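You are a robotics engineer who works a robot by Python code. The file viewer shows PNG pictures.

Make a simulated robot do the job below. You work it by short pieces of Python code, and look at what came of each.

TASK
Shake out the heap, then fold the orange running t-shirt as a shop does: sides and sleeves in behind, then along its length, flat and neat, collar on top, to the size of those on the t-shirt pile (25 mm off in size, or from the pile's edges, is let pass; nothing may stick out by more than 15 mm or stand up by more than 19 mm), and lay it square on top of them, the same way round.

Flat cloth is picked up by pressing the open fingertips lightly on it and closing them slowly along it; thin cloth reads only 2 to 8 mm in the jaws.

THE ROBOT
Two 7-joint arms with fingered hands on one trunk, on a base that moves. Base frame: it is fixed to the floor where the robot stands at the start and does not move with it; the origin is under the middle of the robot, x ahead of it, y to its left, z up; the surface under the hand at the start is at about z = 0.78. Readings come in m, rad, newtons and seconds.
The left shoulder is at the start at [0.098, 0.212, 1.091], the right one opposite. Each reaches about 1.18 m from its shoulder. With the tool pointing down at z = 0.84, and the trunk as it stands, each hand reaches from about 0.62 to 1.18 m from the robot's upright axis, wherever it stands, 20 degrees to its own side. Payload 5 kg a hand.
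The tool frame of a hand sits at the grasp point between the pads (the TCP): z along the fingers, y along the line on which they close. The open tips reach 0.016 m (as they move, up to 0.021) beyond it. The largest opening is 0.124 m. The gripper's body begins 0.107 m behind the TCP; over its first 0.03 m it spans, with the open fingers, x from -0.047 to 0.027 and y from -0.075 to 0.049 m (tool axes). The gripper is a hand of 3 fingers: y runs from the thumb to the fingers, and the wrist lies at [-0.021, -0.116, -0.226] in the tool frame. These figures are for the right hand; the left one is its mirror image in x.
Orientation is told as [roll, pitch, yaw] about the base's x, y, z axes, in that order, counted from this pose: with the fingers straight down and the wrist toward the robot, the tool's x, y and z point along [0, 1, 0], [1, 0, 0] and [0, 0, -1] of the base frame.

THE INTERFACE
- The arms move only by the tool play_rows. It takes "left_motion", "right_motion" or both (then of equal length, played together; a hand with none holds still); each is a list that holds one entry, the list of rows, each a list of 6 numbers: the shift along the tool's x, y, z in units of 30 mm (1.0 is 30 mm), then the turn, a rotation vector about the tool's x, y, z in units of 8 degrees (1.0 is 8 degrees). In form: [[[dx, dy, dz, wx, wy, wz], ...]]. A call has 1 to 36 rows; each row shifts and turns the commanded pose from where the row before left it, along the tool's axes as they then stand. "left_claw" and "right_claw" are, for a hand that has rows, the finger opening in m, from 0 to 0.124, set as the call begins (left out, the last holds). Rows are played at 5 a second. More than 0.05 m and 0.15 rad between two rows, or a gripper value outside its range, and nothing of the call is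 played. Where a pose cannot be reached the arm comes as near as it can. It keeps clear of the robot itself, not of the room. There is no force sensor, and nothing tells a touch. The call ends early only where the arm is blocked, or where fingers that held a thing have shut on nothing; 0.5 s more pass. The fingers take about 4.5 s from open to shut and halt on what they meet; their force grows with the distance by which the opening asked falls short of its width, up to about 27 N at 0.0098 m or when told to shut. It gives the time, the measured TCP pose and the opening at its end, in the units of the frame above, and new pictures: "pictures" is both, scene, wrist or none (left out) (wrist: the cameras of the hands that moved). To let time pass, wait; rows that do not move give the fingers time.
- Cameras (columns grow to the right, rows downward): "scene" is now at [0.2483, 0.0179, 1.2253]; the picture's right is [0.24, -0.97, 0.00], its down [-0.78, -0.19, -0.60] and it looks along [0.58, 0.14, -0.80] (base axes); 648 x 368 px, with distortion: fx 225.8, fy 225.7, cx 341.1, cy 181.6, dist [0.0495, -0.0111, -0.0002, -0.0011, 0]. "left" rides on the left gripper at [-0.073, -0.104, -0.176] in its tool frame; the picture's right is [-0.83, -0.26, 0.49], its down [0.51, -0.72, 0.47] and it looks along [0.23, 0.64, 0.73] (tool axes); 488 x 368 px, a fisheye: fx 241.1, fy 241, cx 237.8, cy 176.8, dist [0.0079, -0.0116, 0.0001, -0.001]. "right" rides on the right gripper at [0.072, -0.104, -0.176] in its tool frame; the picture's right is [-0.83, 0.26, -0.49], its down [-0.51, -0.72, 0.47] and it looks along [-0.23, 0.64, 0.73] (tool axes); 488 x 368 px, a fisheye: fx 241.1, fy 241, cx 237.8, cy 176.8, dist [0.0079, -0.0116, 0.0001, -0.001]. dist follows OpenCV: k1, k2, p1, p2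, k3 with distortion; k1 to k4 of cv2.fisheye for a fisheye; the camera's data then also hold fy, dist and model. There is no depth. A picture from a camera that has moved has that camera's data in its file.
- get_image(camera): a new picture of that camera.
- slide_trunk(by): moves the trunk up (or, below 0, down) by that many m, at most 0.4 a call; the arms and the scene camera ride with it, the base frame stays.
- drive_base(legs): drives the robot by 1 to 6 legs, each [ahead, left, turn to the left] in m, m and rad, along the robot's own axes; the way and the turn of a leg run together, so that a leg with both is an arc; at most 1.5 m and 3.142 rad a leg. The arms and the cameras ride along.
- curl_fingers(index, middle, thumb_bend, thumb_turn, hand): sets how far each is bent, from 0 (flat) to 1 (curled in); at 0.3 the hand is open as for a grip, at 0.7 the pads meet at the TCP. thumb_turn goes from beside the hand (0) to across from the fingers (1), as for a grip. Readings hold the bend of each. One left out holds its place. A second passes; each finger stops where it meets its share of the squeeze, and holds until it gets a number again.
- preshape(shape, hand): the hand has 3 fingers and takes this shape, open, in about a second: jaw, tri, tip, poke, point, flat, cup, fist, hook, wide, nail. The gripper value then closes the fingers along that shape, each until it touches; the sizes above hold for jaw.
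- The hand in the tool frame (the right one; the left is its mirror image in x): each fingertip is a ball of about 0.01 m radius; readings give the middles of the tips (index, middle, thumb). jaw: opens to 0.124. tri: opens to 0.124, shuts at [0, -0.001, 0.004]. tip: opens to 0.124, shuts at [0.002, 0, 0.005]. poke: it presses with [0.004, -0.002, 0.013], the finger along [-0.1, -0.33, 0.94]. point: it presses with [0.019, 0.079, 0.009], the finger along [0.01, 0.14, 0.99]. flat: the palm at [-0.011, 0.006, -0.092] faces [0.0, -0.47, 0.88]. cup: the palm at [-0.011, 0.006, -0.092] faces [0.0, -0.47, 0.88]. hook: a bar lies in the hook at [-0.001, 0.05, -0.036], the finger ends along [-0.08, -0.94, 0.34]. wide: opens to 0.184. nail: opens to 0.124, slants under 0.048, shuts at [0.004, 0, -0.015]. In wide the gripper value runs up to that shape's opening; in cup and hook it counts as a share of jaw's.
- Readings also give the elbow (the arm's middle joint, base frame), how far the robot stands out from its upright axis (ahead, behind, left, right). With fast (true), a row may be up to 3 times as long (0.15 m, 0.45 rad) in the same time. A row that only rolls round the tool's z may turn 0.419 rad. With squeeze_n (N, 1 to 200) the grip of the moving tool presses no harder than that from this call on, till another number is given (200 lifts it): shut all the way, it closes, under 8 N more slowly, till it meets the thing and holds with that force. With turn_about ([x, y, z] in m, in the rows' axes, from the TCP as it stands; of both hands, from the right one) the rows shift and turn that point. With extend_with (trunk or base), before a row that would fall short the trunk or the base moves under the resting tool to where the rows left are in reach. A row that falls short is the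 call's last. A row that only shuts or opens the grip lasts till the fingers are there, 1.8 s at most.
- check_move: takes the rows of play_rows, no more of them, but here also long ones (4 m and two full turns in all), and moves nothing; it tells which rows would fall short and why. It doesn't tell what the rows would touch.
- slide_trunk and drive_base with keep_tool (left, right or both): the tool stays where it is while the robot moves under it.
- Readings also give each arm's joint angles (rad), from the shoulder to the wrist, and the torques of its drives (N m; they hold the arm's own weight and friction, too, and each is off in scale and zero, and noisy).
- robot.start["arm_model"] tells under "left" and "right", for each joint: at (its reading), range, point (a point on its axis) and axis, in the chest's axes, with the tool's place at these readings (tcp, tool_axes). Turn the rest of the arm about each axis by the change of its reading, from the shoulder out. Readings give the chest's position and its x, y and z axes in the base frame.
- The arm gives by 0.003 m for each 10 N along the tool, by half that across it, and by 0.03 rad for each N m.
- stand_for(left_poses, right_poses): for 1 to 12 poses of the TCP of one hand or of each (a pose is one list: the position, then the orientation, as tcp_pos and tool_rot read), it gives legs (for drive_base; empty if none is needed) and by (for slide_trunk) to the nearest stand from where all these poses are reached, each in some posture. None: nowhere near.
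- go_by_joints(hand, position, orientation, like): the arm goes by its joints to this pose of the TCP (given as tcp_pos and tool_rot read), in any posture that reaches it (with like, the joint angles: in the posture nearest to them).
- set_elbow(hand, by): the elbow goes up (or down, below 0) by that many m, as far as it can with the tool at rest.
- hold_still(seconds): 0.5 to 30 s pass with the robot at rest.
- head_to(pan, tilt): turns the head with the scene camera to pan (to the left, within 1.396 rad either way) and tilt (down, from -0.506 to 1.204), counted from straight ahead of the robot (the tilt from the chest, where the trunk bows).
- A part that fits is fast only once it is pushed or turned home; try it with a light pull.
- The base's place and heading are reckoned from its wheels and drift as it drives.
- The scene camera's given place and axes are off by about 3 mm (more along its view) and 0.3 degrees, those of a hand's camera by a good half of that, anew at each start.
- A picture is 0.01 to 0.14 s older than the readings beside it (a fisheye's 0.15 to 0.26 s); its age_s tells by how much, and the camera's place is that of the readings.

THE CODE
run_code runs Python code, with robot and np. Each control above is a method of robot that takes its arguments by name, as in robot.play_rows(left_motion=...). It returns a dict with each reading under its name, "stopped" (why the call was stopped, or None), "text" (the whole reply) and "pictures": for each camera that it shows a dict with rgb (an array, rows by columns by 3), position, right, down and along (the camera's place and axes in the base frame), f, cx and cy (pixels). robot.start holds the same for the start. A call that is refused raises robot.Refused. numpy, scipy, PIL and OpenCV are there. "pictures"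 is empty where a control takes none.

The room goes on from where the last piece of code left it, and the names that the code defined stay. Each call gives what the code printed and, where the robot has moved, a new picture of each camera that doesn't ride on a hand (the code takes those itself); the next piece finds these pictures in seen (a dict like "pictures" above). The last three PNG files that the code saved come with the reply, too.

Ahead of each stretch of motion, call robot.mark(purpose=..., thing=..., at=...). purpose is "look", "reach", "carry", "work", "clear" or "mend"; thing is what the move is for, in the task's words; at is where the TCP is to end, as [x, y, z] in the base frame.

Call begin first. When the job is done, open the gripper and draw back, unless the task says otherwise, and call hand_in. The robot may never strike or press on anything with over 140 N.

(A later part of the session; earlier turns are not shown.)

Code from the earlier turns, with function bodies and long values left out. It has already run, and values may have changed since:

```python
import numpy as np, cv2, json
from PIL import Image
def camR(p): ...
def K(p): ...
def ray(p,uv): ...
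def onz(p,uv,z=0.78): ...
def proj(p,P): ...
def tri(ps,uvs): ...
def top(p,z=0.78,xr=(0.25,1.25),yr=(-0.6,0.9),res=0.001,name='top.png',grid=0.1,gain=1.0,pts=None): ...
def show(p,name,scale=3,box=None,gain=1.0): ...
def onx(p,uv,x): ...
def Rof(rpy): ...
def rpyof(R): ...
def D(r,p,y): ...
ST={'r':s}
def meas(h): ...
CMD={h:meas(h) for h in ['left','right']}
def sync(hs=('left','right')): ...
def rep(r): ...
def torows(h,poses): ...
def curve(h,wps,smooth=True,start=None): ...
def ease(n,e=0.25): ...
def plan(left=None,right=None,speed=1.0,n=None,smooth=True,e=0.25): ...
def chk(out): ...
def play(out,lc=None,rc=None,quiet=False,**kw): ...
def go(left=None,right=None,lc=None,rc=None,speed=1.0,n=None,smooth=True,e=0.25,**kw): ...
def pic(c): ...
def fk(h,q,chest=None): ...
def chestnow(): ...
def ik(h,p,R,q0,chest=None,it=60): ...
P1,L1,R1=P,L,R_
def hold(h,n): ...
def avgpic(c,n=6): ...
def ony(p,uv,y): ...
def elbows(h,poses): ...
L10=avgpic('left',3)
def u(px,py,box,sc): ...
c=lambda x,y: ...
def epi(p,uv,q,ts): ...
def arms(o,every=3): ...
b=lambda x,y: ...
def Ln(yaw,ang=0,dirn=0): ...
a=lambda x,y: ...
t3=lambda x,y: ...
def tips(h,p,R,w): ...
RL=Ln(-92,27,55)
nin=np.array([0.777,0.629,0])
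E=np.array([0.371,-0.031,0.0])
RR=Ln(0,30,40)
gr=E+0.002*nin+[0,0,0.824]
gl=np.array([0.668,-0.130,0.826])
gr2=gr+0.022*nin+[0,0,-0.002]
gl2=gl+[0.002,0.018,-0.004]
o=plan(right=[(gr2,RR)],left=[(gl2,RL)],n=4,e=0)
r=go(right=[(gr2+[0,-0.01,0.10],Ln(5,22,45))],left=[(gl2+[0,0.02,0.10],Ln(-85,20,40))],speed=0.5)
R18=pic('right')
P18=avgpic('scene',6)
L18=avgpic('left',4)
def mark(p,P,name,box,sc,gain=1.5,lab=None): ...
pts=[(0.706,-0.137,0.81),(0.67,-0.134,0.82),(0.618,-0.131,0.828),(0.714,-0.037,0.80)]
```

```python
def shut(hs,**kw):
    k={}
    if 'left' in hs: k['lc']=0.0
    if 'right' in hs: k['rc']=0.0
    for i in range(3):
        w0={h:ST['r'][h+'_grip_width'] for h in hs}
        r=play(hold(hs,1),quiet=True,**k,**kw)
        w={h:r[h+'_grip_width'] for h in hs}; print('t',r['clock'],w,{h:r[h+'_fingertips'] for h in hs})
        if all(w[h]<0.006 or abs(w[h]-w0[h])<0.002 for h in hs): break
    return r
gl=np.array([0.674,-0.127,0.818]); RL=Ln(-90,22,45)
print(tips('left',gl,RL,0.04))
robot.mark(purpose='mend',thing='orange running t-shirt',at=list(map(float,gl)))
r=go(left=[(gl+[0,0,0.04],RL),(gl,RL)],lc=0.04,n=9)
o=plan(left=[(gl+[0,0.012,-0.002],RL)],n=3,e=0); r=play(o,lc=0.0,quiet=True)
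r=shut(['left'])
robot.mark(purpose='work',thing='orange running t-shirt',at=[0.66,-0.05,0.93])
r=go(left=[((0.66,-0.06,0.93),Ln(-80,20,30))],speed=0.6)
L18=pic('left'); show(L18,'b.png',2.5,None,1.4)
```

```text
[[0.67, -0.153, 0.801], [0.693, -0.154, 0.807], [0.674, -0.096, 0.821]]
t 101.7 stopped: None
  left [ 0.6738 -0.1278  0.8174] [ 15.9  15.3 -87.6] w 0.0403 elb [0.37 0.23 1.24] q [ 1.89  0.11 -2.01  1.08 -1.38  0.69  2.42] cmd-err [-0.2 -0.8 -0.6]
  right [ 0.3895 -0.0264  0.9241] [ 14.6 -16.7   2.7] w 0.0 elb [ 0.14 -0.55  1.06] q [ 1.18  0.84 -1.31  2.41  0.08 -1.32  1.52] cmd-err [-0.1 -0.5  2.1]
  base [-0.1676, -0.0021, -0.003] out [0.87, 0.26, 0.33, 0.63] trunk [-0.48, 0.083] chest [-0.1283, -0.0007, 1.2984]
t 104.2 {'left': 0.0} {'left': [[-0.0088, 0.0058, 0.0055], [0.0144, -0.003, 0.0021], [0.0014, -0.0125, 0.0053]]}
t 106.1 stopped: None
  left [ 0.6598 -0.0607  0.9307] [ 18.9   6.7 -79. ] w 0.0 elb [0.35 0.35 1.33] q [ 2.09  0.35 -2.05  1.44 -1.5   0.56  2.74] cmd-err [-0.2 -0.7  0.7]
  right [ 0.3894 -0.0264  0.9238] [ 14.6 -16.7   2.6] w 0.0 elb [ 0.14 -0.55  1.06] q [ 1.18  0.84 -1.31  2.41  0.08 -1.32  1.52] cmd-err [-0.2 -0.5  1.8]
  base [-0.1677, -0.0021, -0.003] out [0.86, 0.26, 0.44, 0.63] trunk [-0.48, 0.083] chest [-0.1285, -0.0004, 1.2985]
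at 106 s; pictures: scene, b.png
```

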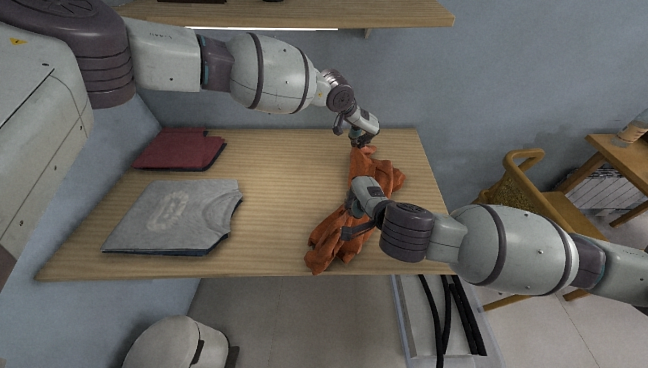

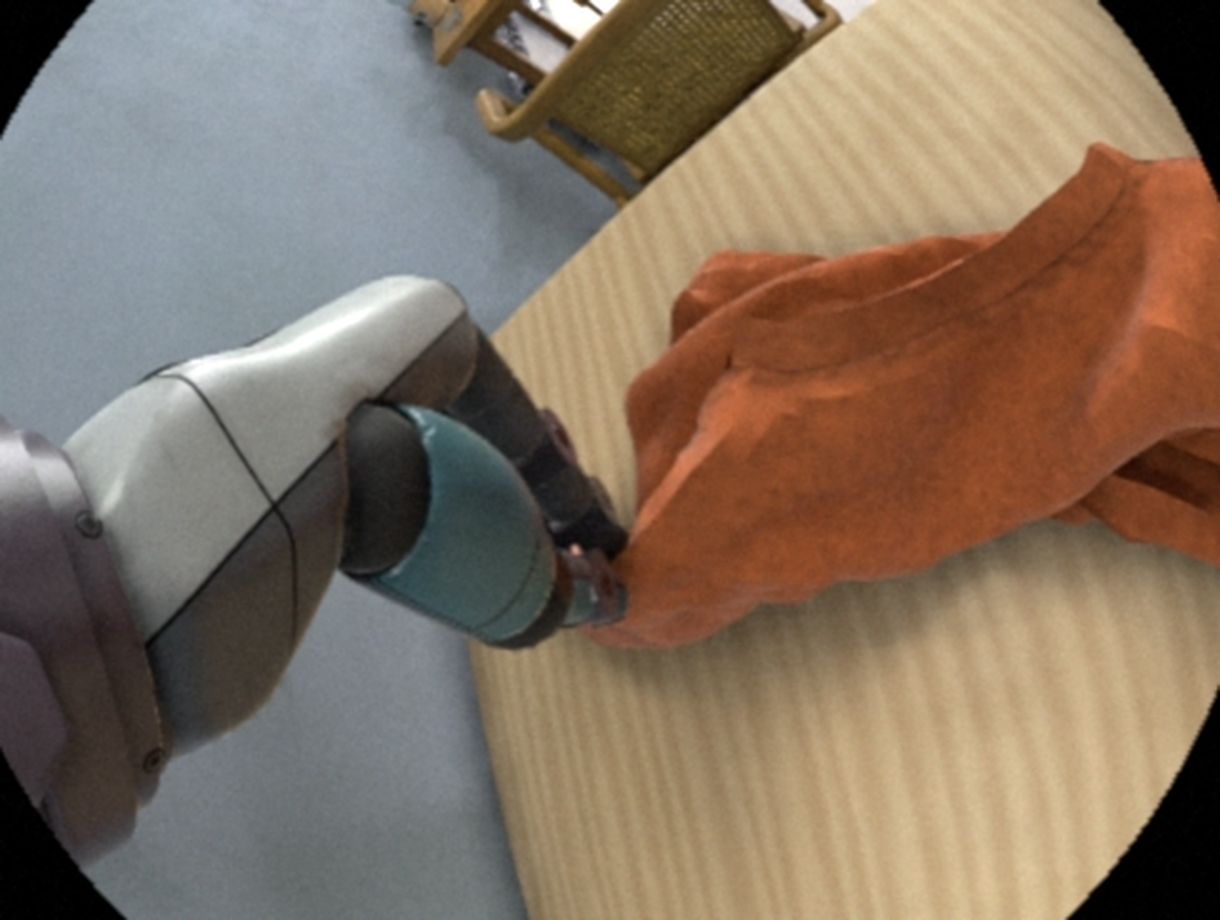

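```python
o=plan(left=[((0.55,0.06,1.00),Ln(-55,20,10)),((0.44,0.14,1.20),Ln(-25,20,-10)),((0.40,0.16,1.44),Ln(-5,25,-20))],
       right=[((0.36,-0.12,1.00),Ln(30,18,45)),((0.38,-0.16,1.20),Ln(65,18,40)),((0.40,-0.16,1.44),Ln(85,22,35))],speed=0.8)
chk(o); arms(o,4); print([round(float(np.linalg.norm(x[0]-y[0])),2) for x,y in zip(o['left'],o['right'])])
```

```text
CHECK 24 rows: left hand would fall short: row 14, 15, 16, 17, 18, 19, 20, 21, 22, 23, 24 (row 14: joint 6, 7 at its end (1 is at the shoulder); short by 0.011 m and 0.017 rad; another posture of the arm reaches the last pose; with extend_with the robot looks for a place from which the rows are in reach)
left fingertips at the last pose, as now bent (base frame): [[0.407, 0.152, 1.438], [0.399, 0.174, 1.435], [0.392, 0.162, 1.431]]
right fingertips at the last pose, as now bent (base frame): [[0.394, -0.155, 1.435], [0.416, -0.159, 1.443], [0.402, -0.172, 1.435]]
 0 | l tcp[ 0.65 -0.05  0.93] wr[0.58 0.03 1.16] el[0.34 0.36 1.34] e0.000 | r tcp[ 0.39 -0.03  0.93] wr[ 0.22 -0.12  1.1 ] el[ 0.14 -0.56  1.06] e0.000 gap 0.26
 4 | l tcp[0.59 0.02 0.97] wr[0.49 0.11 1.18] el[0.25 0.48 1.11] e0.000 | r tcp[ 0.36 -0.1   0.97] wr[ 0.22 -0.21  1.14] el[ 0.08 -0.63  1.15] e0.000 gap 0.25
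 8 | l tcp[0.52 0.09 1.04] wr[0.38 0.18 1.23] el[0.15 0.41 0.94] e0.000 | r tcp[ 0.36 -0.14  1.05] wr[ 0.24 -0.28  1.23] el[ 0.04 -0.67  1.24] e0.000 gap 0.27
12 | l tcp[0.46 0.13 1.15] wr[0.3  0.22 1.33] el[0.18 0.27 0.91] e0.000 | r tcp[ 0.38 -0.16  1.18] wr[ 0.29 -0.31  1.36] el[ 0.04 -0.67  1.28] e0.000 gap 0.30
16 | l tcp[0.42 0.15 1.27] wr[0.25 0.23 1.39] el[0.22 0.19 0.94] e0.060 | r tcp[ 0.39 -0.16  1.29] wr[ 0.32 -0.32  1.48] el[ 0.08 -0.65  1.31] e0.000 gap 0.31
20 | l tcp[0.4  0.16 1.39] wr[0.24 0.26 1.45] el[0.28 0.17 1.02] e0.119 | r tcp[ 0.4  -0.16  1.4 ] wr[ 0.34 -0.32  1.59] el[ 0.13 -0.63  1.34] e0.000 gap 0.32
23 | l tcp[0.4  0.16 1.44] wr[0.24 0.27 1.48] el[0.3  0.16 1.05] e0.138 | r tcp[ 0.4  -0.16  1.44] wr[ 0.35 -0.32  1.63] el[ 0.14 -0.61  1.36] e0.000 gap 0.32
[0.27, 0.26, 0.25, 0.25, 0.25, 0.26, 0.26, 0.27, 0.27, 0.28, 0.29, 0.3, 0.3, 0.3, 0.31, 0.31, 0.31, 0.31, 0.32, 0.32, 0.32, 0.32, 0.32, 0.32]
at 107 s; pictures: scene
```

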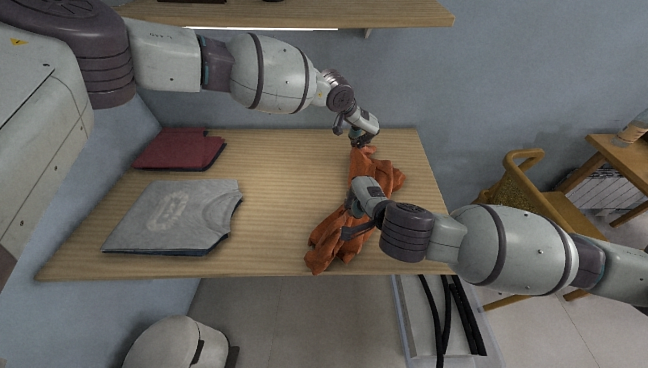

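```python
qL=np.array(ST['r']['left_joint angles'])
pm=np.array([0.52,0.09,1.03]); Rm=Ln(-50,35,-35)
qm,e=ik('left',pm,Rm,[1.7,0.9,-1.6,1.9,0.8,-0.5,0.9]); print(qm.round(2),e)
for t in np.linspace(0,1,7):
    q=qL*(1-t)+qm*t; x,T,pts,_=fk('left',q); z=T[:,2]
    print(q.round(2),x.round(3),np.degrees(rpyof(T)).round(0),'lean',np.degrees(np.arccos(-z[2])).round(0),np.degrees(np.arctan2(z[1],z[0])).round(0),'el',pts[3].round(2))
Lw=[]
for t,p in [(0.33,(0.61,-0.01,0.96)),(0.66,(0.56,0.04,0.99)),(1.0,pm)]:
    Lw.append((p,fk('left',qL*(1-t)+qm*t)[1]))
o=plan(left=Lw+[((0.44,0.14,1.20),Ln(-25,30,-35)),((0.40,0.16,1.44),Ln(-5,30,-45))],
       right=[((0.36,-0.12,1.00),Ln(30,18,45)),((0.38,-0.16,1.20),Ln(65,18,40)),((0.40,-0.16,1.44),Ln(85,22,35))],speed=0.8)
chk(o); arms(o,4); elbows('left',o['left']); print([round(float(np.linalg.norm(x[0]-y[0])),2) for x,y in zip(o['left'],o['right'])])
```

```text
[ 1.64  1.1  -1.52  2.15  0.42 -0.35  0.81] 0.00013866584939880447
[ 2.09  0.35 -2.05  1.44 -1.5   0.56  2.74] [ 0.66  -0.059  0.929] [ 19.   7. -79.] lean 20.0 30.0 el [0.35 0.35 1.33]
[ 2.01  0.48 -1.96  1.56 -1.18  0.41  2.42] [ 0.604 -0.088  0.939] [ 12.  -9. -85.] lean 15.0 -29.0 el [0.33 0.4  1.3 ]
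[ 1.94  0.6  -1.88  1.68 -0.86  0.26  2.1 ] [ 0.574 -0.095  0.974] [ 11. -24. -84.] lean 26.0 -58.0 el [0.3  0.45 1.27]
[ 1.87  0.73 -1.79  1.8  -0.54  0.1   1.77] [ 0.566 -0.075  1.013] [ 12. -35. -78.] lean 37.0 -58.0 el [0.27 0.5  1.25]
[ 1.79  0.85 -1.7   1.91 -0.22 -0.05  1.45] [ 0.564 -0.03   1.039] [ 12. -41. -69.] lean 42.0 -52.0 el [0.23 0.55 1.23]
[ 1.72  0.97 -1.61  2.03  0.1  -0.2   1.13] [0.553 0.029 1.043] [ 11. -40. -60.] lean 41.0 -43.0 el [0.18 0.59 1.22]
[ 1.64  1.1  -1.52  2.15  0.42 -0.35  0.81] [0.52 0.09 1.03] [ 10. -34. -53.] lean 35.0 -35.0 el [0.13 0.62 1.21]
CHECK 31 rows: every row is in reach
left fingertips at the last pose, as now bent (base frame): [[0.407, 0.151, 1.44], [0.399, 0.172, 1.433], [0.392, 0.16, 1.431]]
right fingertips at the last pose, as now bent (base frame): [[0.394, -0.155, 1.435], [0.416, -0.159, 1.442], [0.402, -0.171, 1.435]]
 0 | l tcp[ 0.66 -0.06  0.93] wr[0.59 0.03 1.16] el[0.35 0.36 1.33] e0.000 | r tcp[ 0.39 -0.03  0.92] wr[ 0.22 -0.12  1.1 ] el[ 0.14 -0.55  1.06] e0.000 gap 0.26
 4 | l tcp[ 0.64 -0.04  0.94] wr[0.58 0.1  1.15] el[0.32 0.43 1.28] e0.000 | r tcp[ 0.37 -0.08  0.95] wr[ 0.22 -0.18  1.12] el[ 0.1  -0.61  1.12] e0.000 gap 0.27
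 8 | l tcp[0.6  0.   0.97] wr[0.54 0.2  1.11] el[0.24 0.52 1.19] e0.000 | r tcp[ 0.36 -0.12  1.  ] wr[ 0.23 -0.25  1.18] el[ 0.06 -0.65  1.2 ] e0.000 gap 0.27
12 | l tcp[0.55 0.06 1.  ] wr[0.42 0.26 1.11] el[0.18 0.59 1.24] e0.000 | r tcp[ 0.37 -0.15  1.09] wr[ 0.26 -0.29  1.27] el[ 0.03 -0.67  1.26] e0.000 gap 0.28
16 | l tcp[0.49 0.11 1.08] wr[0.33 0.26 1.2 ] el[0.14 0.6  1.42] e0.000 | r tcp[ 0.38 -0.16  1.18] wr[ 0.29 -0.31  1.36] el[ 0.04 -0.67  1.28] e0.000 gap 0.31
20 | l tcp[0.44 0.14 1.2 ] wr[0.26 0.26 1.34] el[0.05 0.62 1.48] e0.000 | r tcp[ 0.39 -0.16  1.27] wr[ 0.31 -0.32  1.46] el[ 0.07 -0.66  1.3 ] e0.000 gap 0.31
24 | l tcp[0.41 0.15 1.32] wr[0.23 0.27 1.46] el[0.01 0.65 1.44] e0.000 | r tcp[ 0.39 -0.16  1.36] wr[ 0.33 -0.32  1.55] el[ 0.11 -0.64  1.33] e0.000 gap 0.32
28 | l tcp[0.4  0.16 1.42] wr[0.22 0.26 1.56] el[0.01 0.64 1.46] e0.000 | r tcp[ 0.4  -0.16  1.43] wr[ 0.34 -0.32  1.61] el[ 0.14 -0.62  1.35] e0.000 gap 0.32
30 | l tcp[0.4  0.16 1.44] wr[0.22 0.26 1.58] el[0.02 0.64 1.47] e0.000 | r tcp[ 0.4  -0.16  1.44] wr[ 0.35 -0.32  1.63] el[ 0.15 -0.61  1.36] e0.000 gap 0.32
left elbow end [0.02 0.64 1.47] max|y| 0.65 min z 1.16 err 0.0003 q [ 2.97  1.17 -1.88  2.3   1.43 -1.05  1.33]
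[0.27, 0.27, 0.27, 0.27, 0.27, 0.27, 0.27, 0.27, 0.27, 0.27, 0.27, 0.28, 0.28, 0.3, 0.3, 0.31, 0.31, 0.31, 0.31, 0.31, 0.31, 0.31, 0.31, 0.32, 0.32, 0.32, 0.32, 0.32, 0.32, 0.32, 0.32]
at 107 s; pictures: scene
```

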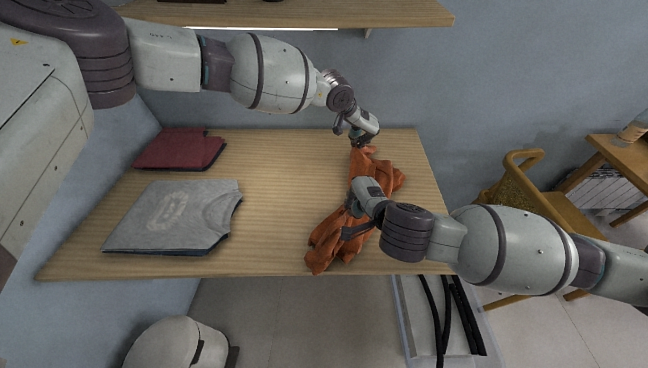

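```python
robot.mark(purpose='work',thing='orange running t-shirt',at=[0.40,0.16,1.44])
r=play(o)
r=robot.head_to(pan=0.0,tilt=0.6); ST['r']=r
P19=avgpic('scene',4);L19=avgpic('left',2);R19=avgpic('right',2)
show(P19,'a.png',3.5,(150,0,540,330),1.7); show(L19,'b.png',2,None,1.4); show(R19,'c.png',2,None,1.4)
```

```text
t 113.6 stopped: None
  left [0.3998 0.1589 1.4404] [-20.3 -22.4  -1.1] w 0.0 elb [0.06 0.64 1.43] q [ 2.64  1.19 -1.51  2.3   1.4  -1.18  1.3 ] cmd-err [-0.2 -1.1  0.4]
  right [ 0.4006 -0.1604  1.4406] [-17.3 -14.   87.1] w 0.0 elb [ 0.15 -0.61  1.36] q [ 2.14  1.05 -0.99  1.95  2.12 -1.27 -0.5 ] cmd-err [ 0.6 -0.4  0.6]
  base [-0.1677, -0.0021, -0.003] out [0.61, 0.26, 0.72, 0.7] trunk [-0.48, 0.083] chest [-0.1283, -0.0005, 1.298]
at 115 s; pictures: scene, a.png, b.png, c.png
```

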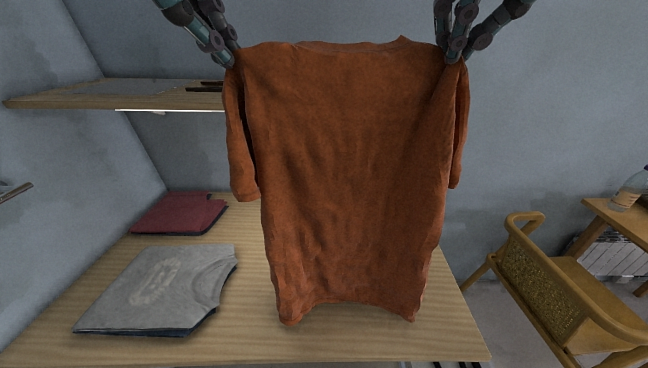

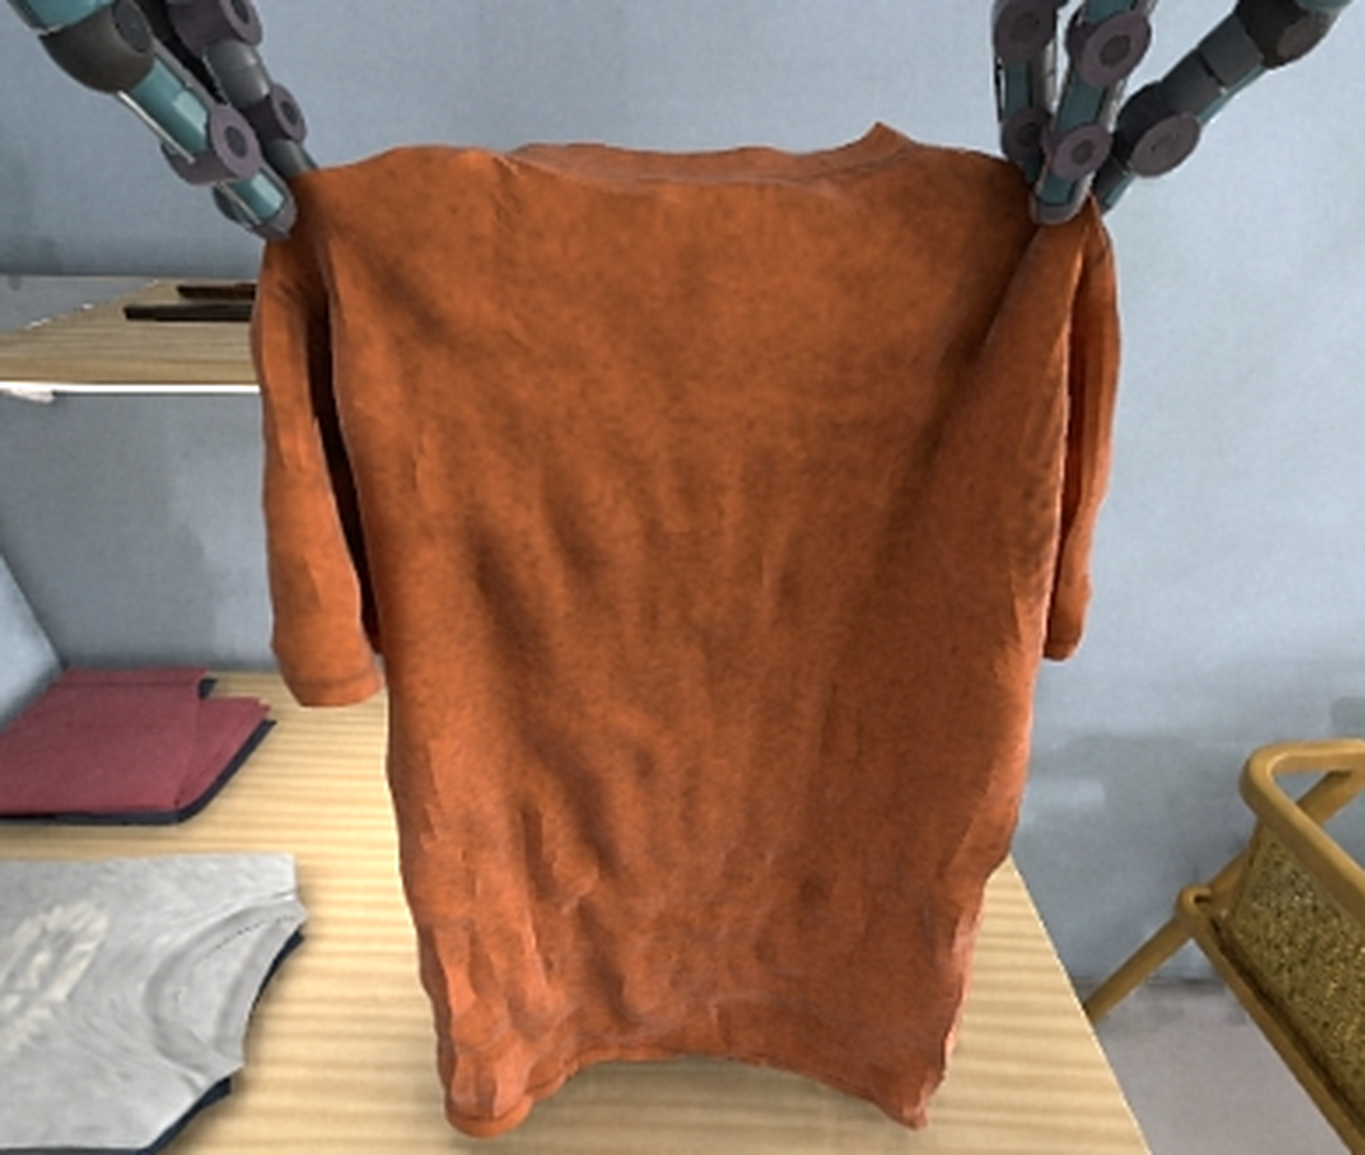

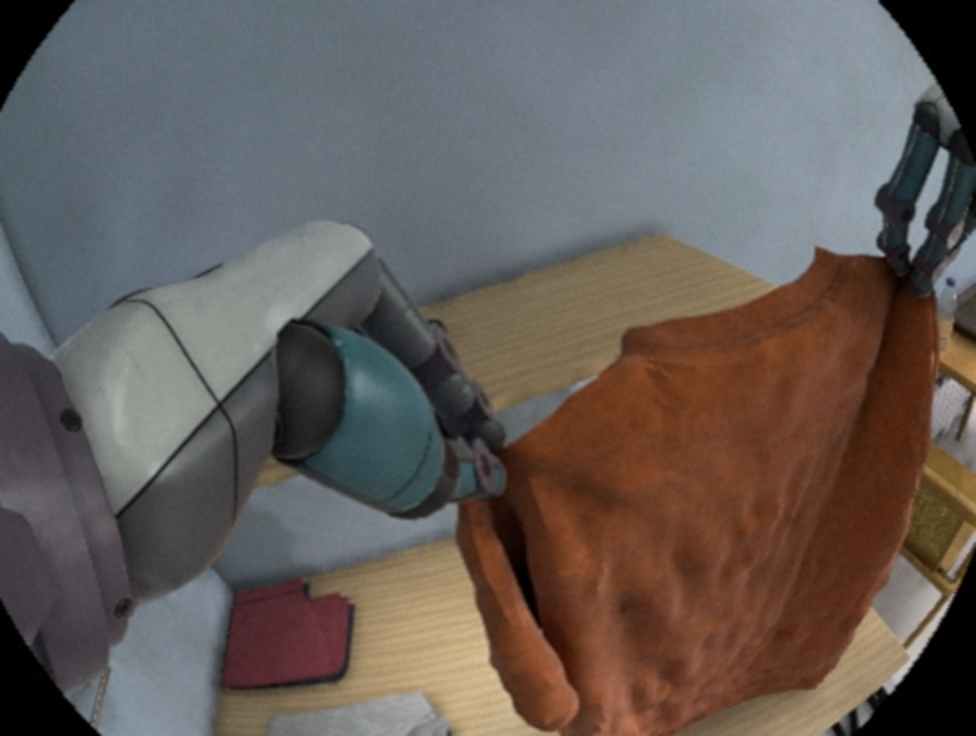

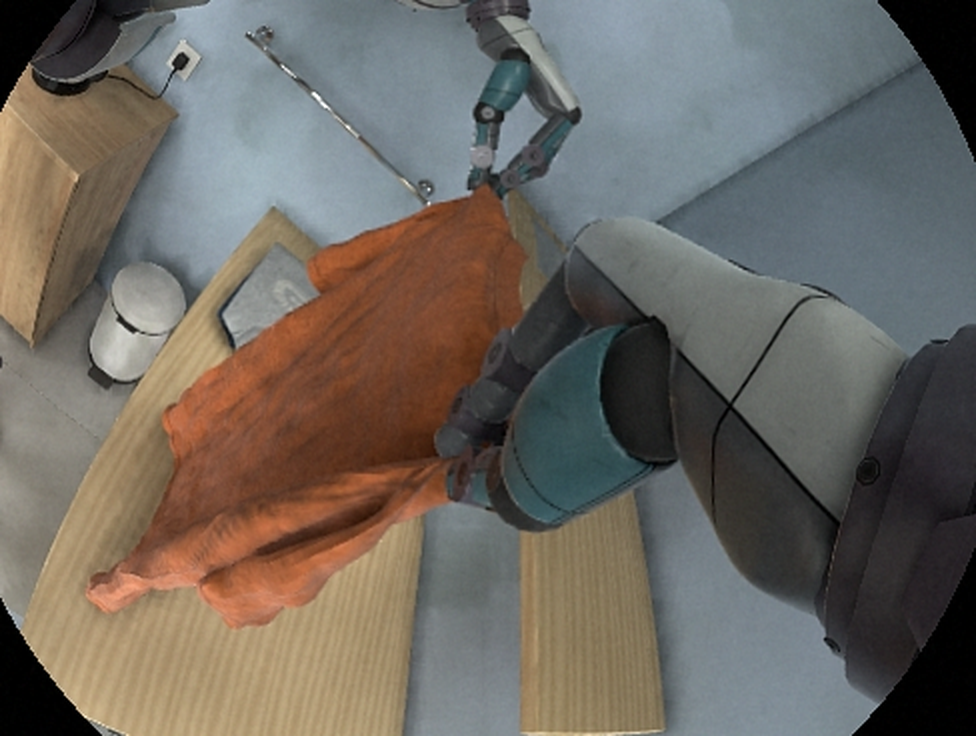

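```python
a=lambda x,y:u(x,y,(150,0),3.5); t2=lambda x,y:(x/2,y/2)
print('hem R',tri([P19,R19],[a(920,1125),t2(98,608)]),'hem L',tri([P19,R19],[a(480,1135),t2(168,412)]))
print('collar tip',tri([P19,L19],[a(878,122),t2(818,247)]))
print('sleeve L',tri([P19,R19],[a(310,705),t2(312,268)]))
f=onz(R19,[t2(33,345)],0.0); print('cab foot',f)
print('cab top',onx(R19,[t2(78,178)],f[0,0]),ony(R19,[t2(177,115)],0.86))
print('cab foot L10',onz(L10,[t2(810,578)],0.0))
print('appl',[ (y,ony(R19,[t2(205,3),t2(130,60),t2(35,75),t2(90,90)],y).round(2).tolist()) for y in (0.55,0.65,0.75)])
print('appl tri',tri([R19,P1],[t2(205,3),(88,308)]))
show(R19,'c.png',6,(0,0,160,190),1.4); show(P1,'b.png',5,(0,200,260,368),1.6)
```

```text
hem R (array([ 0.3599, -0.2061,  0.7562]), [0.004460081888358555, 0.004460081888358724]) hem L (array([0.3285, 0.1441, 0.8002]), [0.0006012656752587342, 0.0006012656752586913])
collar tip (array([ 0.4434, -0.0915,  1.4565]), [0.0025019216529214108, 0.002501921652921042])
sleeve L (array([0.3488, 0.1812, 1.2078]), [0.0015796657420819253, 0.0015796657420819775])
cab foot [[-0.148  0.473  0.   ]]
cab top [[-0.148   0.4624  0.7584]] [[-0.1454  0.86    0.7825]]
cab foot L10 [[-0.1461  0.4517  0.    ]]
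appl [(0.55, [[-0.12, 0.55, 1.21], [-0.2, 0.55, 1.01], [-0.46, 0.55, 0.8], [-0.27, 0.55, 0.89]]), (0.65, [[-0.17, 0.65, 1.17], [-0.26, 0.65, 0.95], [-0.55, 0.65, 0.72], [-0.33, 0.65, 0.81]]), (0.75, [[-0.22, 0.75, 1.13], [-0.32, 0.75, 0.88], [-0.64, 0.75, 0.63], [-0.4, 0.75, 0.73]])]
appl tri (array([0.0356, 0.1349, 1.356 ]), [0.03791081905876018, 0.03791081905876023])
at 115 s; pictures: c.png, b.png
```

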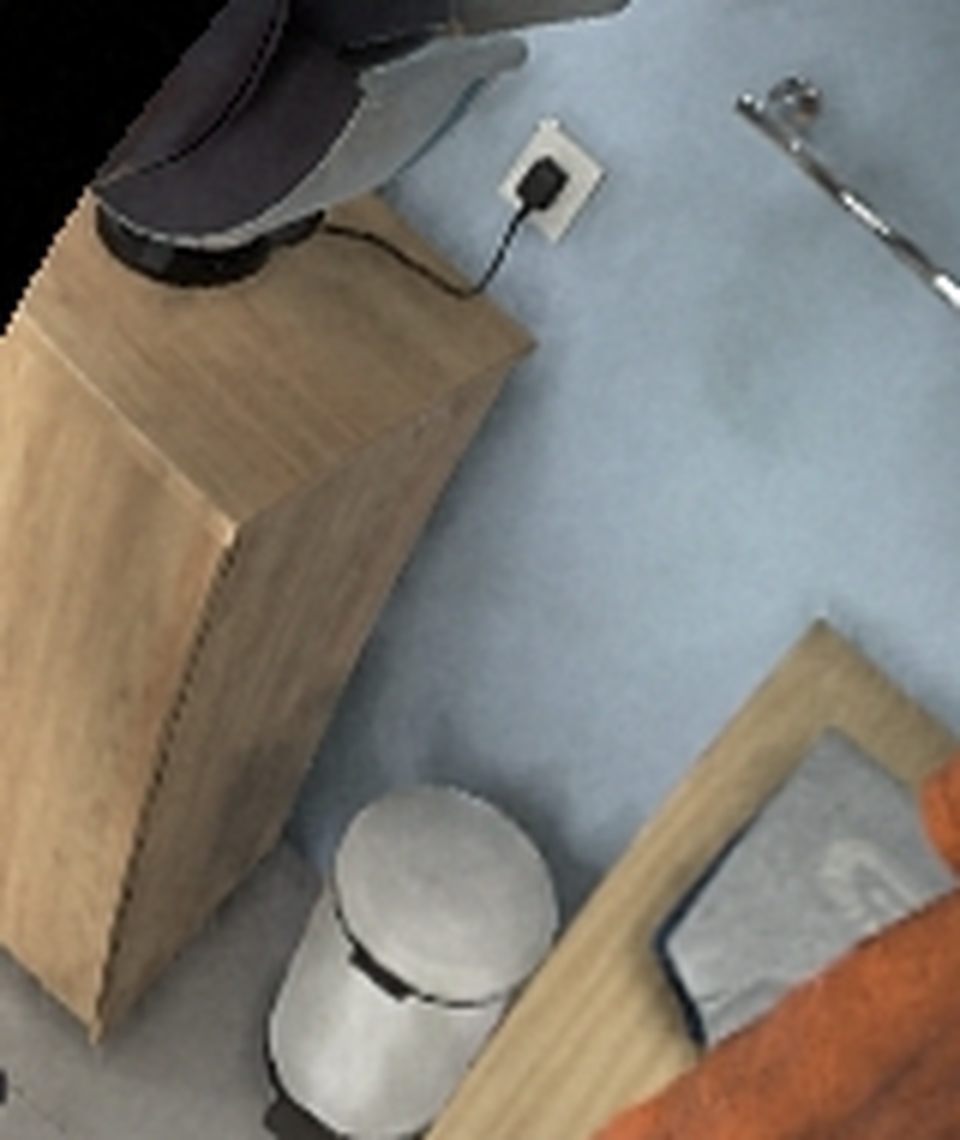

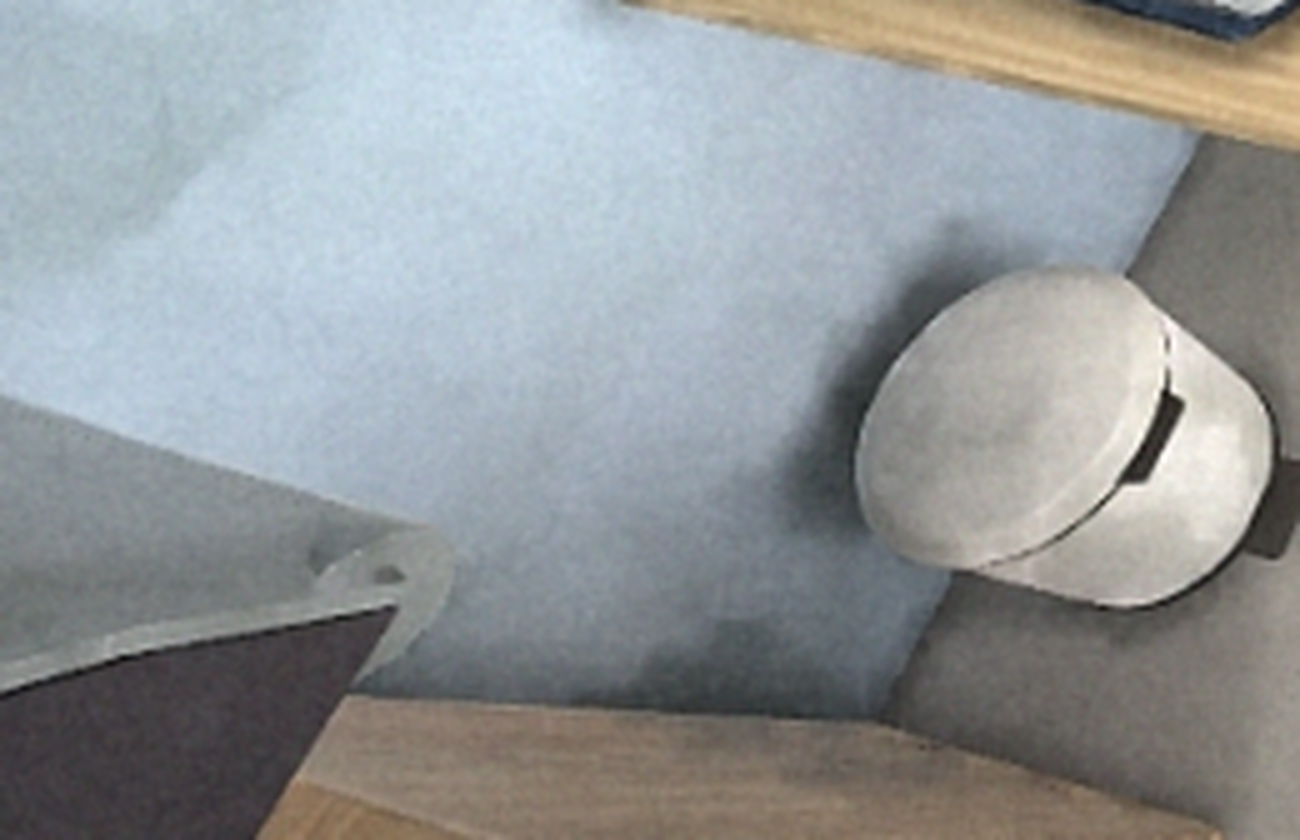

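```python
RLh,RRh=CMD['left'][1],CMD['right'][1]
def pair(x,z,yc=0.0,half=0.162,RL_=None,RR_=None):
    return ((x,yc+half,z),RLh if RL_ is None else RL_),((x,yc-half,z),RRh if RR_ is None else RR_)
seq=[(0.40,1.48),(0.39,1.52),(0.39,1.56),(0.39,1.56),(0.40,1.48),(0.40,1.48),(0.38,1.57),(0.38,1.57),(0.39,1.48),(0.39,1.48),(0.37,1.57),(0.37,1.57),(0.37,1.49),(0.37,1.49),(0.37,1.49)]
o={'left':[pair(*q)[0] for q in seq],'right':[pair(*q)[1] for q in seq]}
o={h:[(np.array(p),R) for p,R in o[h]] for h in o}
chk(o); arms(o,5)
robot.mark(purpose='work',thing='orange running t-shirt',at=[0.37,0.162,1.49])
r=play(o,fast=True)
def drive(legs,**kw):
    r=robot.drive_base(legs=legs,**kw); ST['r']=r; sync(); rep(r); return r
robot.mark(purpose='carry',thing='orange running t-shirt',at=[0.24,0.162,1.49])
r=drive([[-0.13,0,0]])
P20=avgpic('scene',3); show(P20,'a.png',3,(120,0,560,368),1.7); R20=pic('right'); show(R20,'c.png',2,None,1.4)
```

```text
CHECK 15 rows: every row is in reach
left fingertips at the last pose, as now bent (base frame): [[0.378, 0.153, 1.49], [0.37, 0.174, 1.483], [0.362, 0.161, 1.482]]
right fingertips at the last pose, as now bent (base frame): [[0.364, -0.157, 1.485], [0.387, -0.161, 1.493], [0.373, -0.173, 1.485]]
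 0 | l tcp[0.4  0.16 1.48] wr[0.22 0.26 1.62] el[0.06 0.63 1.44] e0.000 | r tcp[ 0.4  -0.16  1.48] wr[ 0.35 -0.33  1.67] el[ 0.16 -0.6   1.38] e0.000 gap 0.32
 5 | l tcp[0.4  0.16 1.48] wr[0.22 0.26 1.62] el[0.06 0.63 1.44] e0.000 | r tcp[ 0.4  -0.16  1.48] wr[ 0.35 -0.33  1.67] el[ 0.16 -0.6   1.37] e0.000 gap 0.32
10 | l tcp[0.37 0.16 1.57] wr[0.19 0.26 1.71] el[0.06 0.62 1.48] e0.000 | r tcp[ 0.37 -0.16  1.57] wr[ 0.32 -0.33  1.76] el[ 0.17 -0.58  1.42] e0.000 gap 0.32
14 | l tcp[0.37 0.16 1.49] wr[0.19 0.26 1.63] el[0.05 0.64 1.44] e0.000 | r tcp[ 0.37 -0.16  1.49] wr[ 0.32 -0.33  1.68] el[ 0.15 -0.61  1.38] e0.000 gap 0.32
t 120.2 stopped: None
  left [0.3681 0.1622 1.4907] [-20.2 -22.7  -1. ] w 0.0 elb [0.06 0.64 1.43] q [ 2.59  1.16 -1.3   2.27  1.49 -1.31  1.27] cmd-err [-1.9  0.2  0.7]
  right [ 0.369  -0.1626  1.4918] [-17.3 -14.   87.1] w 0.0 elb [ 0.15 -0.61  1.38] q [ 2.22  1.03 -0.95  1.92  2.16 -1.34 -0.44] cmd-err [-1.  -0.6  1.8]
  base [-0.1677, -0.0021, -0.003] out [0.58, 0.26, 0.72, 0.7] trunk [-0.48, 0.083] chest [-0.1282, -0.0006, 1.2977]
t 122.1 stopped: None
  left [0.2402 0.1621 1.4915] [-20.2 -22.7  -1. ] w 0.0 elb [-0.06  0.64  1.43] q [ 2.59  1.16 -1.3   2.27  1.49 -1.31  1.27] cmd-err [0. 0. 0.]
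  right [ 0.2412 -0.1624  1.4923] [-17.3 -14.   87.1] w 0.0 elb [ 0.02 -0.61  1.38] q [ 2.22  1.03 -0.95  1.92  2.16 -1.34 -0.44] cmd-err [0. 0. 0.]
  base [-0.2971, 0.0024, -0.002] out [0.58, 0.26, 0.72, 0.7] trunk [-0.48, 0.084] chest [-0.2555, -0.0008, 1.2978]
at 123 s; pictures: scene, a.png, c.png
```

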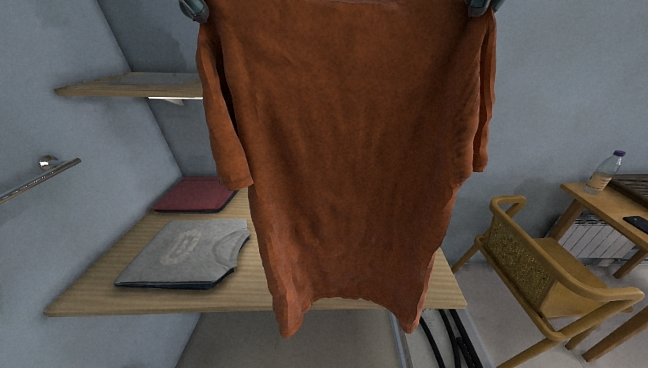

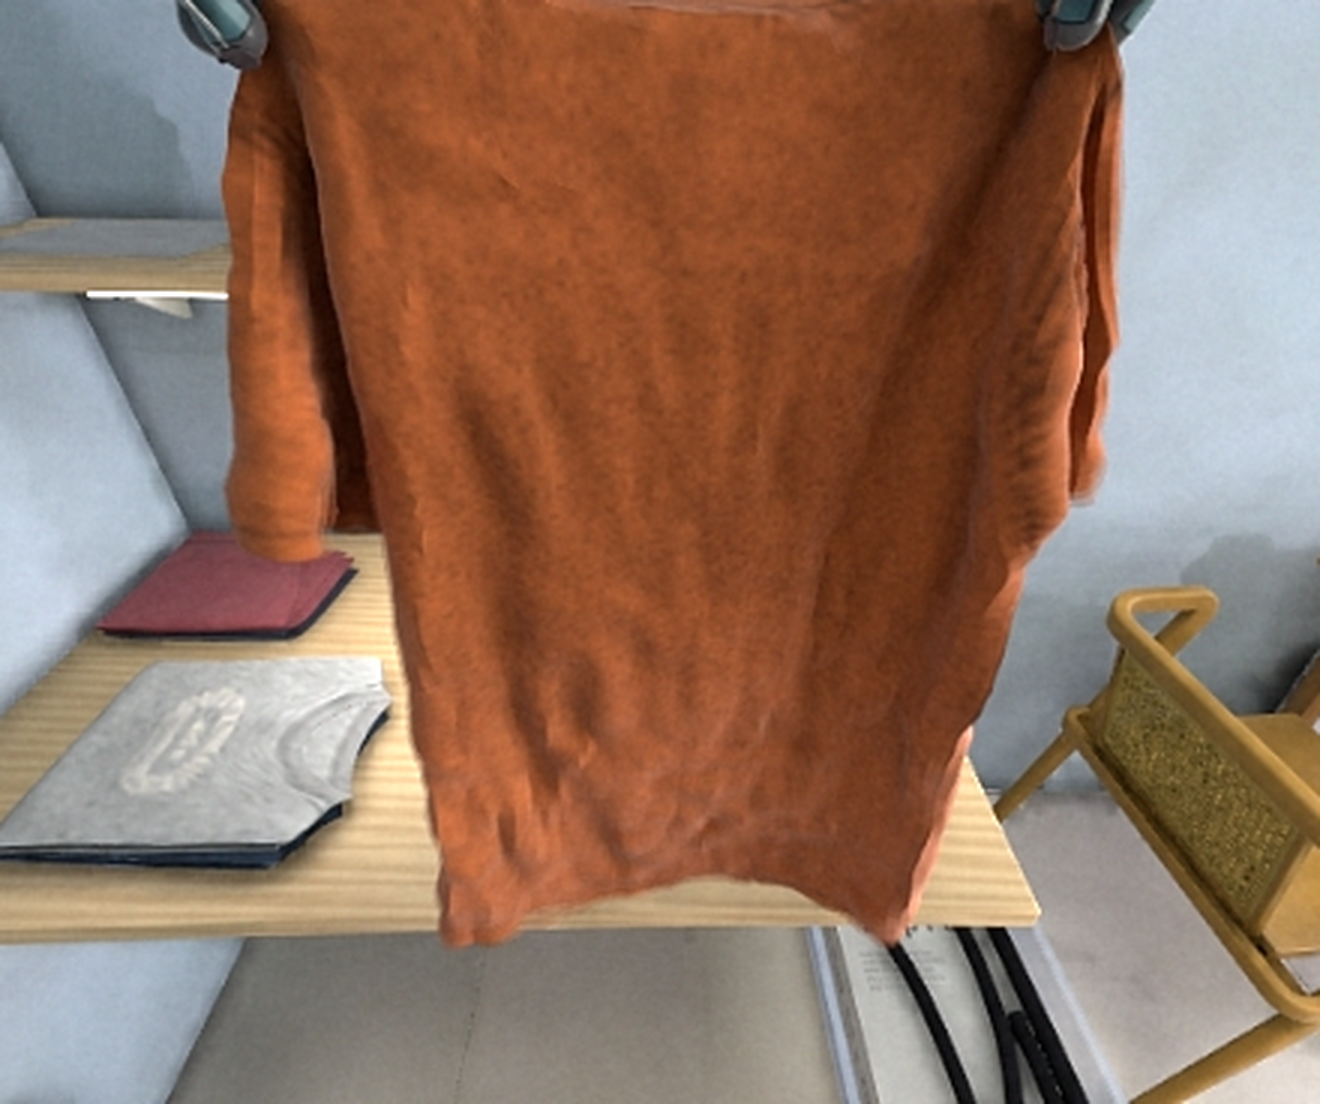

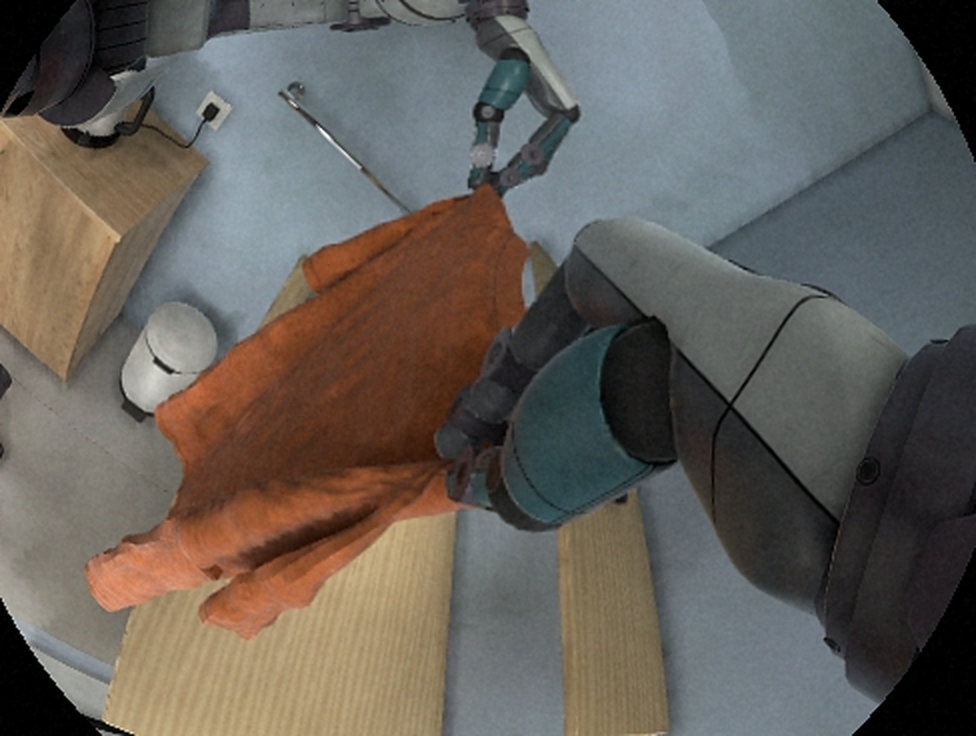

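```python
yc=0.015; hf=0.162
Lw=[((0.20,yc+hf,1.43),Ln(-20,32,-75)),((0.20,yc+hf,1.22),Ln(-20,32,-75)),((0.40,yc+hf,1.08),Ln(-10,28,-40)),((0.58,yc+hf,0.92),Ln(-5,25,-15))]
Rw=[((0.20,yc-hf,1.43),Ln(88,22,45)),((0.20,yc-hf,1.22),Ln(90,22,45)),((0.40,yc-hf,1.08),Ln(90,25,25)),((0.58,yc-hf,0.92),Ln(90,30,10))]
o=plan(left=Lw,right=Rw,speed=0.7); chk(o); arms(o,4)
print([round(float(np.linalg.norm(x[0]-y[0])),3) for x,y in zip(o['left'],o['right'])])
```

```text
CHECK 34 rows: left hand would fall short: row 13, 14, 15 (row 13: joint 4 at its end (1 is at the shoulder); short by 0.019 m and 0.0 rad; another posture of the arm reaches the last pose; with extend_with the robot looks for a place from which the rows are in reach)
left fingertips at the last pose, as now bent (base frame): [[0.592, 0.168, 0.918], [0.582, 0.19, 0.915], [0.575, 0.177, 0.911]]
right fingertips at the last pose, as now bent (base frame): [[0.577, -0.143, 0.91], [0.598, -0.144, 0.923], [0.586, -0.158, 0.915]]
 0 | l tcp[0.24 0.16 1.49] wr[0.06 0.27 1.63] el[-0.07  0.64  1.42] e0.000 | r tcp[ 0.24 -0.16  1.49] wr[ 0.18 -0.32  1.67] el[ 0.02 -0.61  1.38] e0.000 gap 0.32
 4 | l tcp[0.21 0.17 1.45] wr[0.06 0.32 1.6 ] el[-0.11  0.67  1.38] e0.000 | r tcp[ 0.2  -0.15  1.43] wr[ 0.16 -0.32  1.62] el[-0.01 -0.63  1.35] e0.000 gap 0.32
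 8 | l tcp[0.2  0.18 1.36] wr[0.07 0.34 1.51] el[-0.15  0.68  1.33] e0.000 | r tcp[ 0.2  -0.15  1.33] wr[ 0.16 -0.32  1.51] el[-0.05 -0.65  1.31] e0.000 gap 0.33
12 | l tcp[0.2  0.18 1.24] wr[0.08 0.34 1.39] el[-0.19  0.69  1.3 ] e0.005 | r tcp[ 0.2  -0.15  1.22] wr[ 0.17 -0.32  1.41] el[-0.08 -0.67  1.28] e0.000 gap 0.32
16 | l tcp[0.24 0.18 1.17] wr[0.1  0.32 1.32] el[-0.16  0.68  1.3 ] e0.005 | r tcp[ 0.26 -0.15  1.16] wr[ 0.21 -0.31  1.34] el[-0.06 -0.66  1.26] e0.000 gap 0.32
20 | l tcp[0.36 0.18 1.11] wr[0.19 0.29 1.25] el[-0.06  0.66  1.29] e0.000 | r tcp[ 0.37 -0.15  1.1 ] wr[ 0.31 -0.3   1.29] el[ 0.01 -0.62  1.23] e0.000 gap 0.32
24 | l tcp[0.45 0.18 1.04] wr[0.27 0.27 1.19] el[0.01 0.62 1.26] e0.000 | r tcp[ 0.46 -0.15  1.03] wr[ 0.39 -0.3   1.23] el[ 0.05 -0.58  1.2 ] e0.000 gap 0.32
28 | l tcp[0.53 0.18 0.97] wr[0.34 0.24 1.12] el[0.07 0.58 1.23] e0.000 | r tcp[ 0.53 -0.15  0.97] wr[ 0.45 -0.29  1.16] el[ 0.09 -0.54  1.17] e0.000 gap 0.32
32 | l tcp[0.57 0.18 0.93] wr[0.38 0.23 1.08] el[0.1  0.55 1.21] e0.000 | r tcp[ 0.58 -0.15  0.92] wr[ 0.49 -0.28  1.12] el[ 0.11 -0.51  1.15] e0.000 gap 0.32
33 | l tcp[0.58 0.18 0.92] wr[0.39 0.23 1.07] el[0.1  0.54 1.21] e0.000 | r tcp[ 0.58 -0.15  0.92] wr[ 0.49 -0.28  1.12] el[ 0.11 -0.51  1.15] e0.000 gap 0.32
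[0.324, 0.323, 0.322, 0.322, 0.323, 0.325, 0.326, 0.326, 0.326, 0.326, 0.325, 0.325, 0.324, 0.324, 0.324, 0.324, 0.324, 0.325, 0.324, 0.324, 0.324, 0.324, 0.324, 0.324, 0.324, 0.324, 0.324, 0.324, 0.324, 0.324, 0.324, 0.324, 0.324, 0.324]
at 126 s; pictures: scene
```

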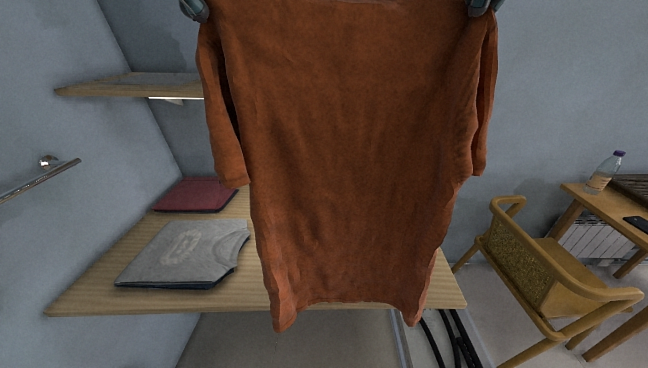

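```python
Lw=[((0.205,yc+hf,1.43),Ln(-25,32,-75)),((0.225,yc+hf,1.26),Ln(-30,32,-80)),((0.40,yc+hf,1.09),Ln(-15,28,-45)),((0.58,yc+hf,0.92),Ln(-5,25,-15))]
Rw=[((0.205,yc-hf,1.43),Ln(88,22,45)),((0.225,yc-hf,1.26),Ln(90,22,45)),((0.40,yc-hf,1.09),Ln(90,25,25)),((0.58,yc-hf,0.92),Ln(90,30,10))]
o=plan(left=Lw,right=Rw,speed=0.7); c=chk(o)
if 'every row' in c['text']:
    robot.mark(purpose='work',thing='orange running t-shirt',at=[0.58,yc+hf,0.92])
    r=play(o)
    r=robot.head_to(pan=0.0,tilt=0.9); ST['r']=r
    P21=pic('scene'); show(P21,'a.png',4,(170,60,500,340),1.5)
```

```text
CHECK 33 rows: every row is in reach
left fingertips at the last pose, as now bent (base frame): [[0.593, 0.168, 0.918], [0.582, 0.19, 0.915], [0.575, 0.177, 0.911]]
right fingertips at the last pose, as now bent (base frame): [[0.577, -0.143, 0.91], [0.598, -0.144, 0.923], [0.586, -0.158, 0.915]]
t 136.5 stopped: None
  left [0.5835 0.1756 0.9189] [ -4.6 -24.8  -4.1] w 0.0 elb [0.09 0.54 1.18] q [ 1.66  0.84 -1.61  1.7   0.23 -0.74  1.47] cmd-err [ 3.5 -1.4 -1.1]
  right [ 0.5824 -0.1478  0.9179] [-29.8  -5.   91.4] w 0.0 elb [ 0.11 -0.51  1.14] q [ 1.54  0.74 -1.26  1.39  1.76 -0.76 -1.36] cmd-err [ 2.4 -0.8 -2.1]
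  base [-0.297, 0.0024, -0.002] out [0.91, 0.26, 0.62, 0.6] trunk [-0.48, 0.084] chest [-0.2545, -0.0008, 1.2968]
at 138 s; pictures: scene, a.png
```

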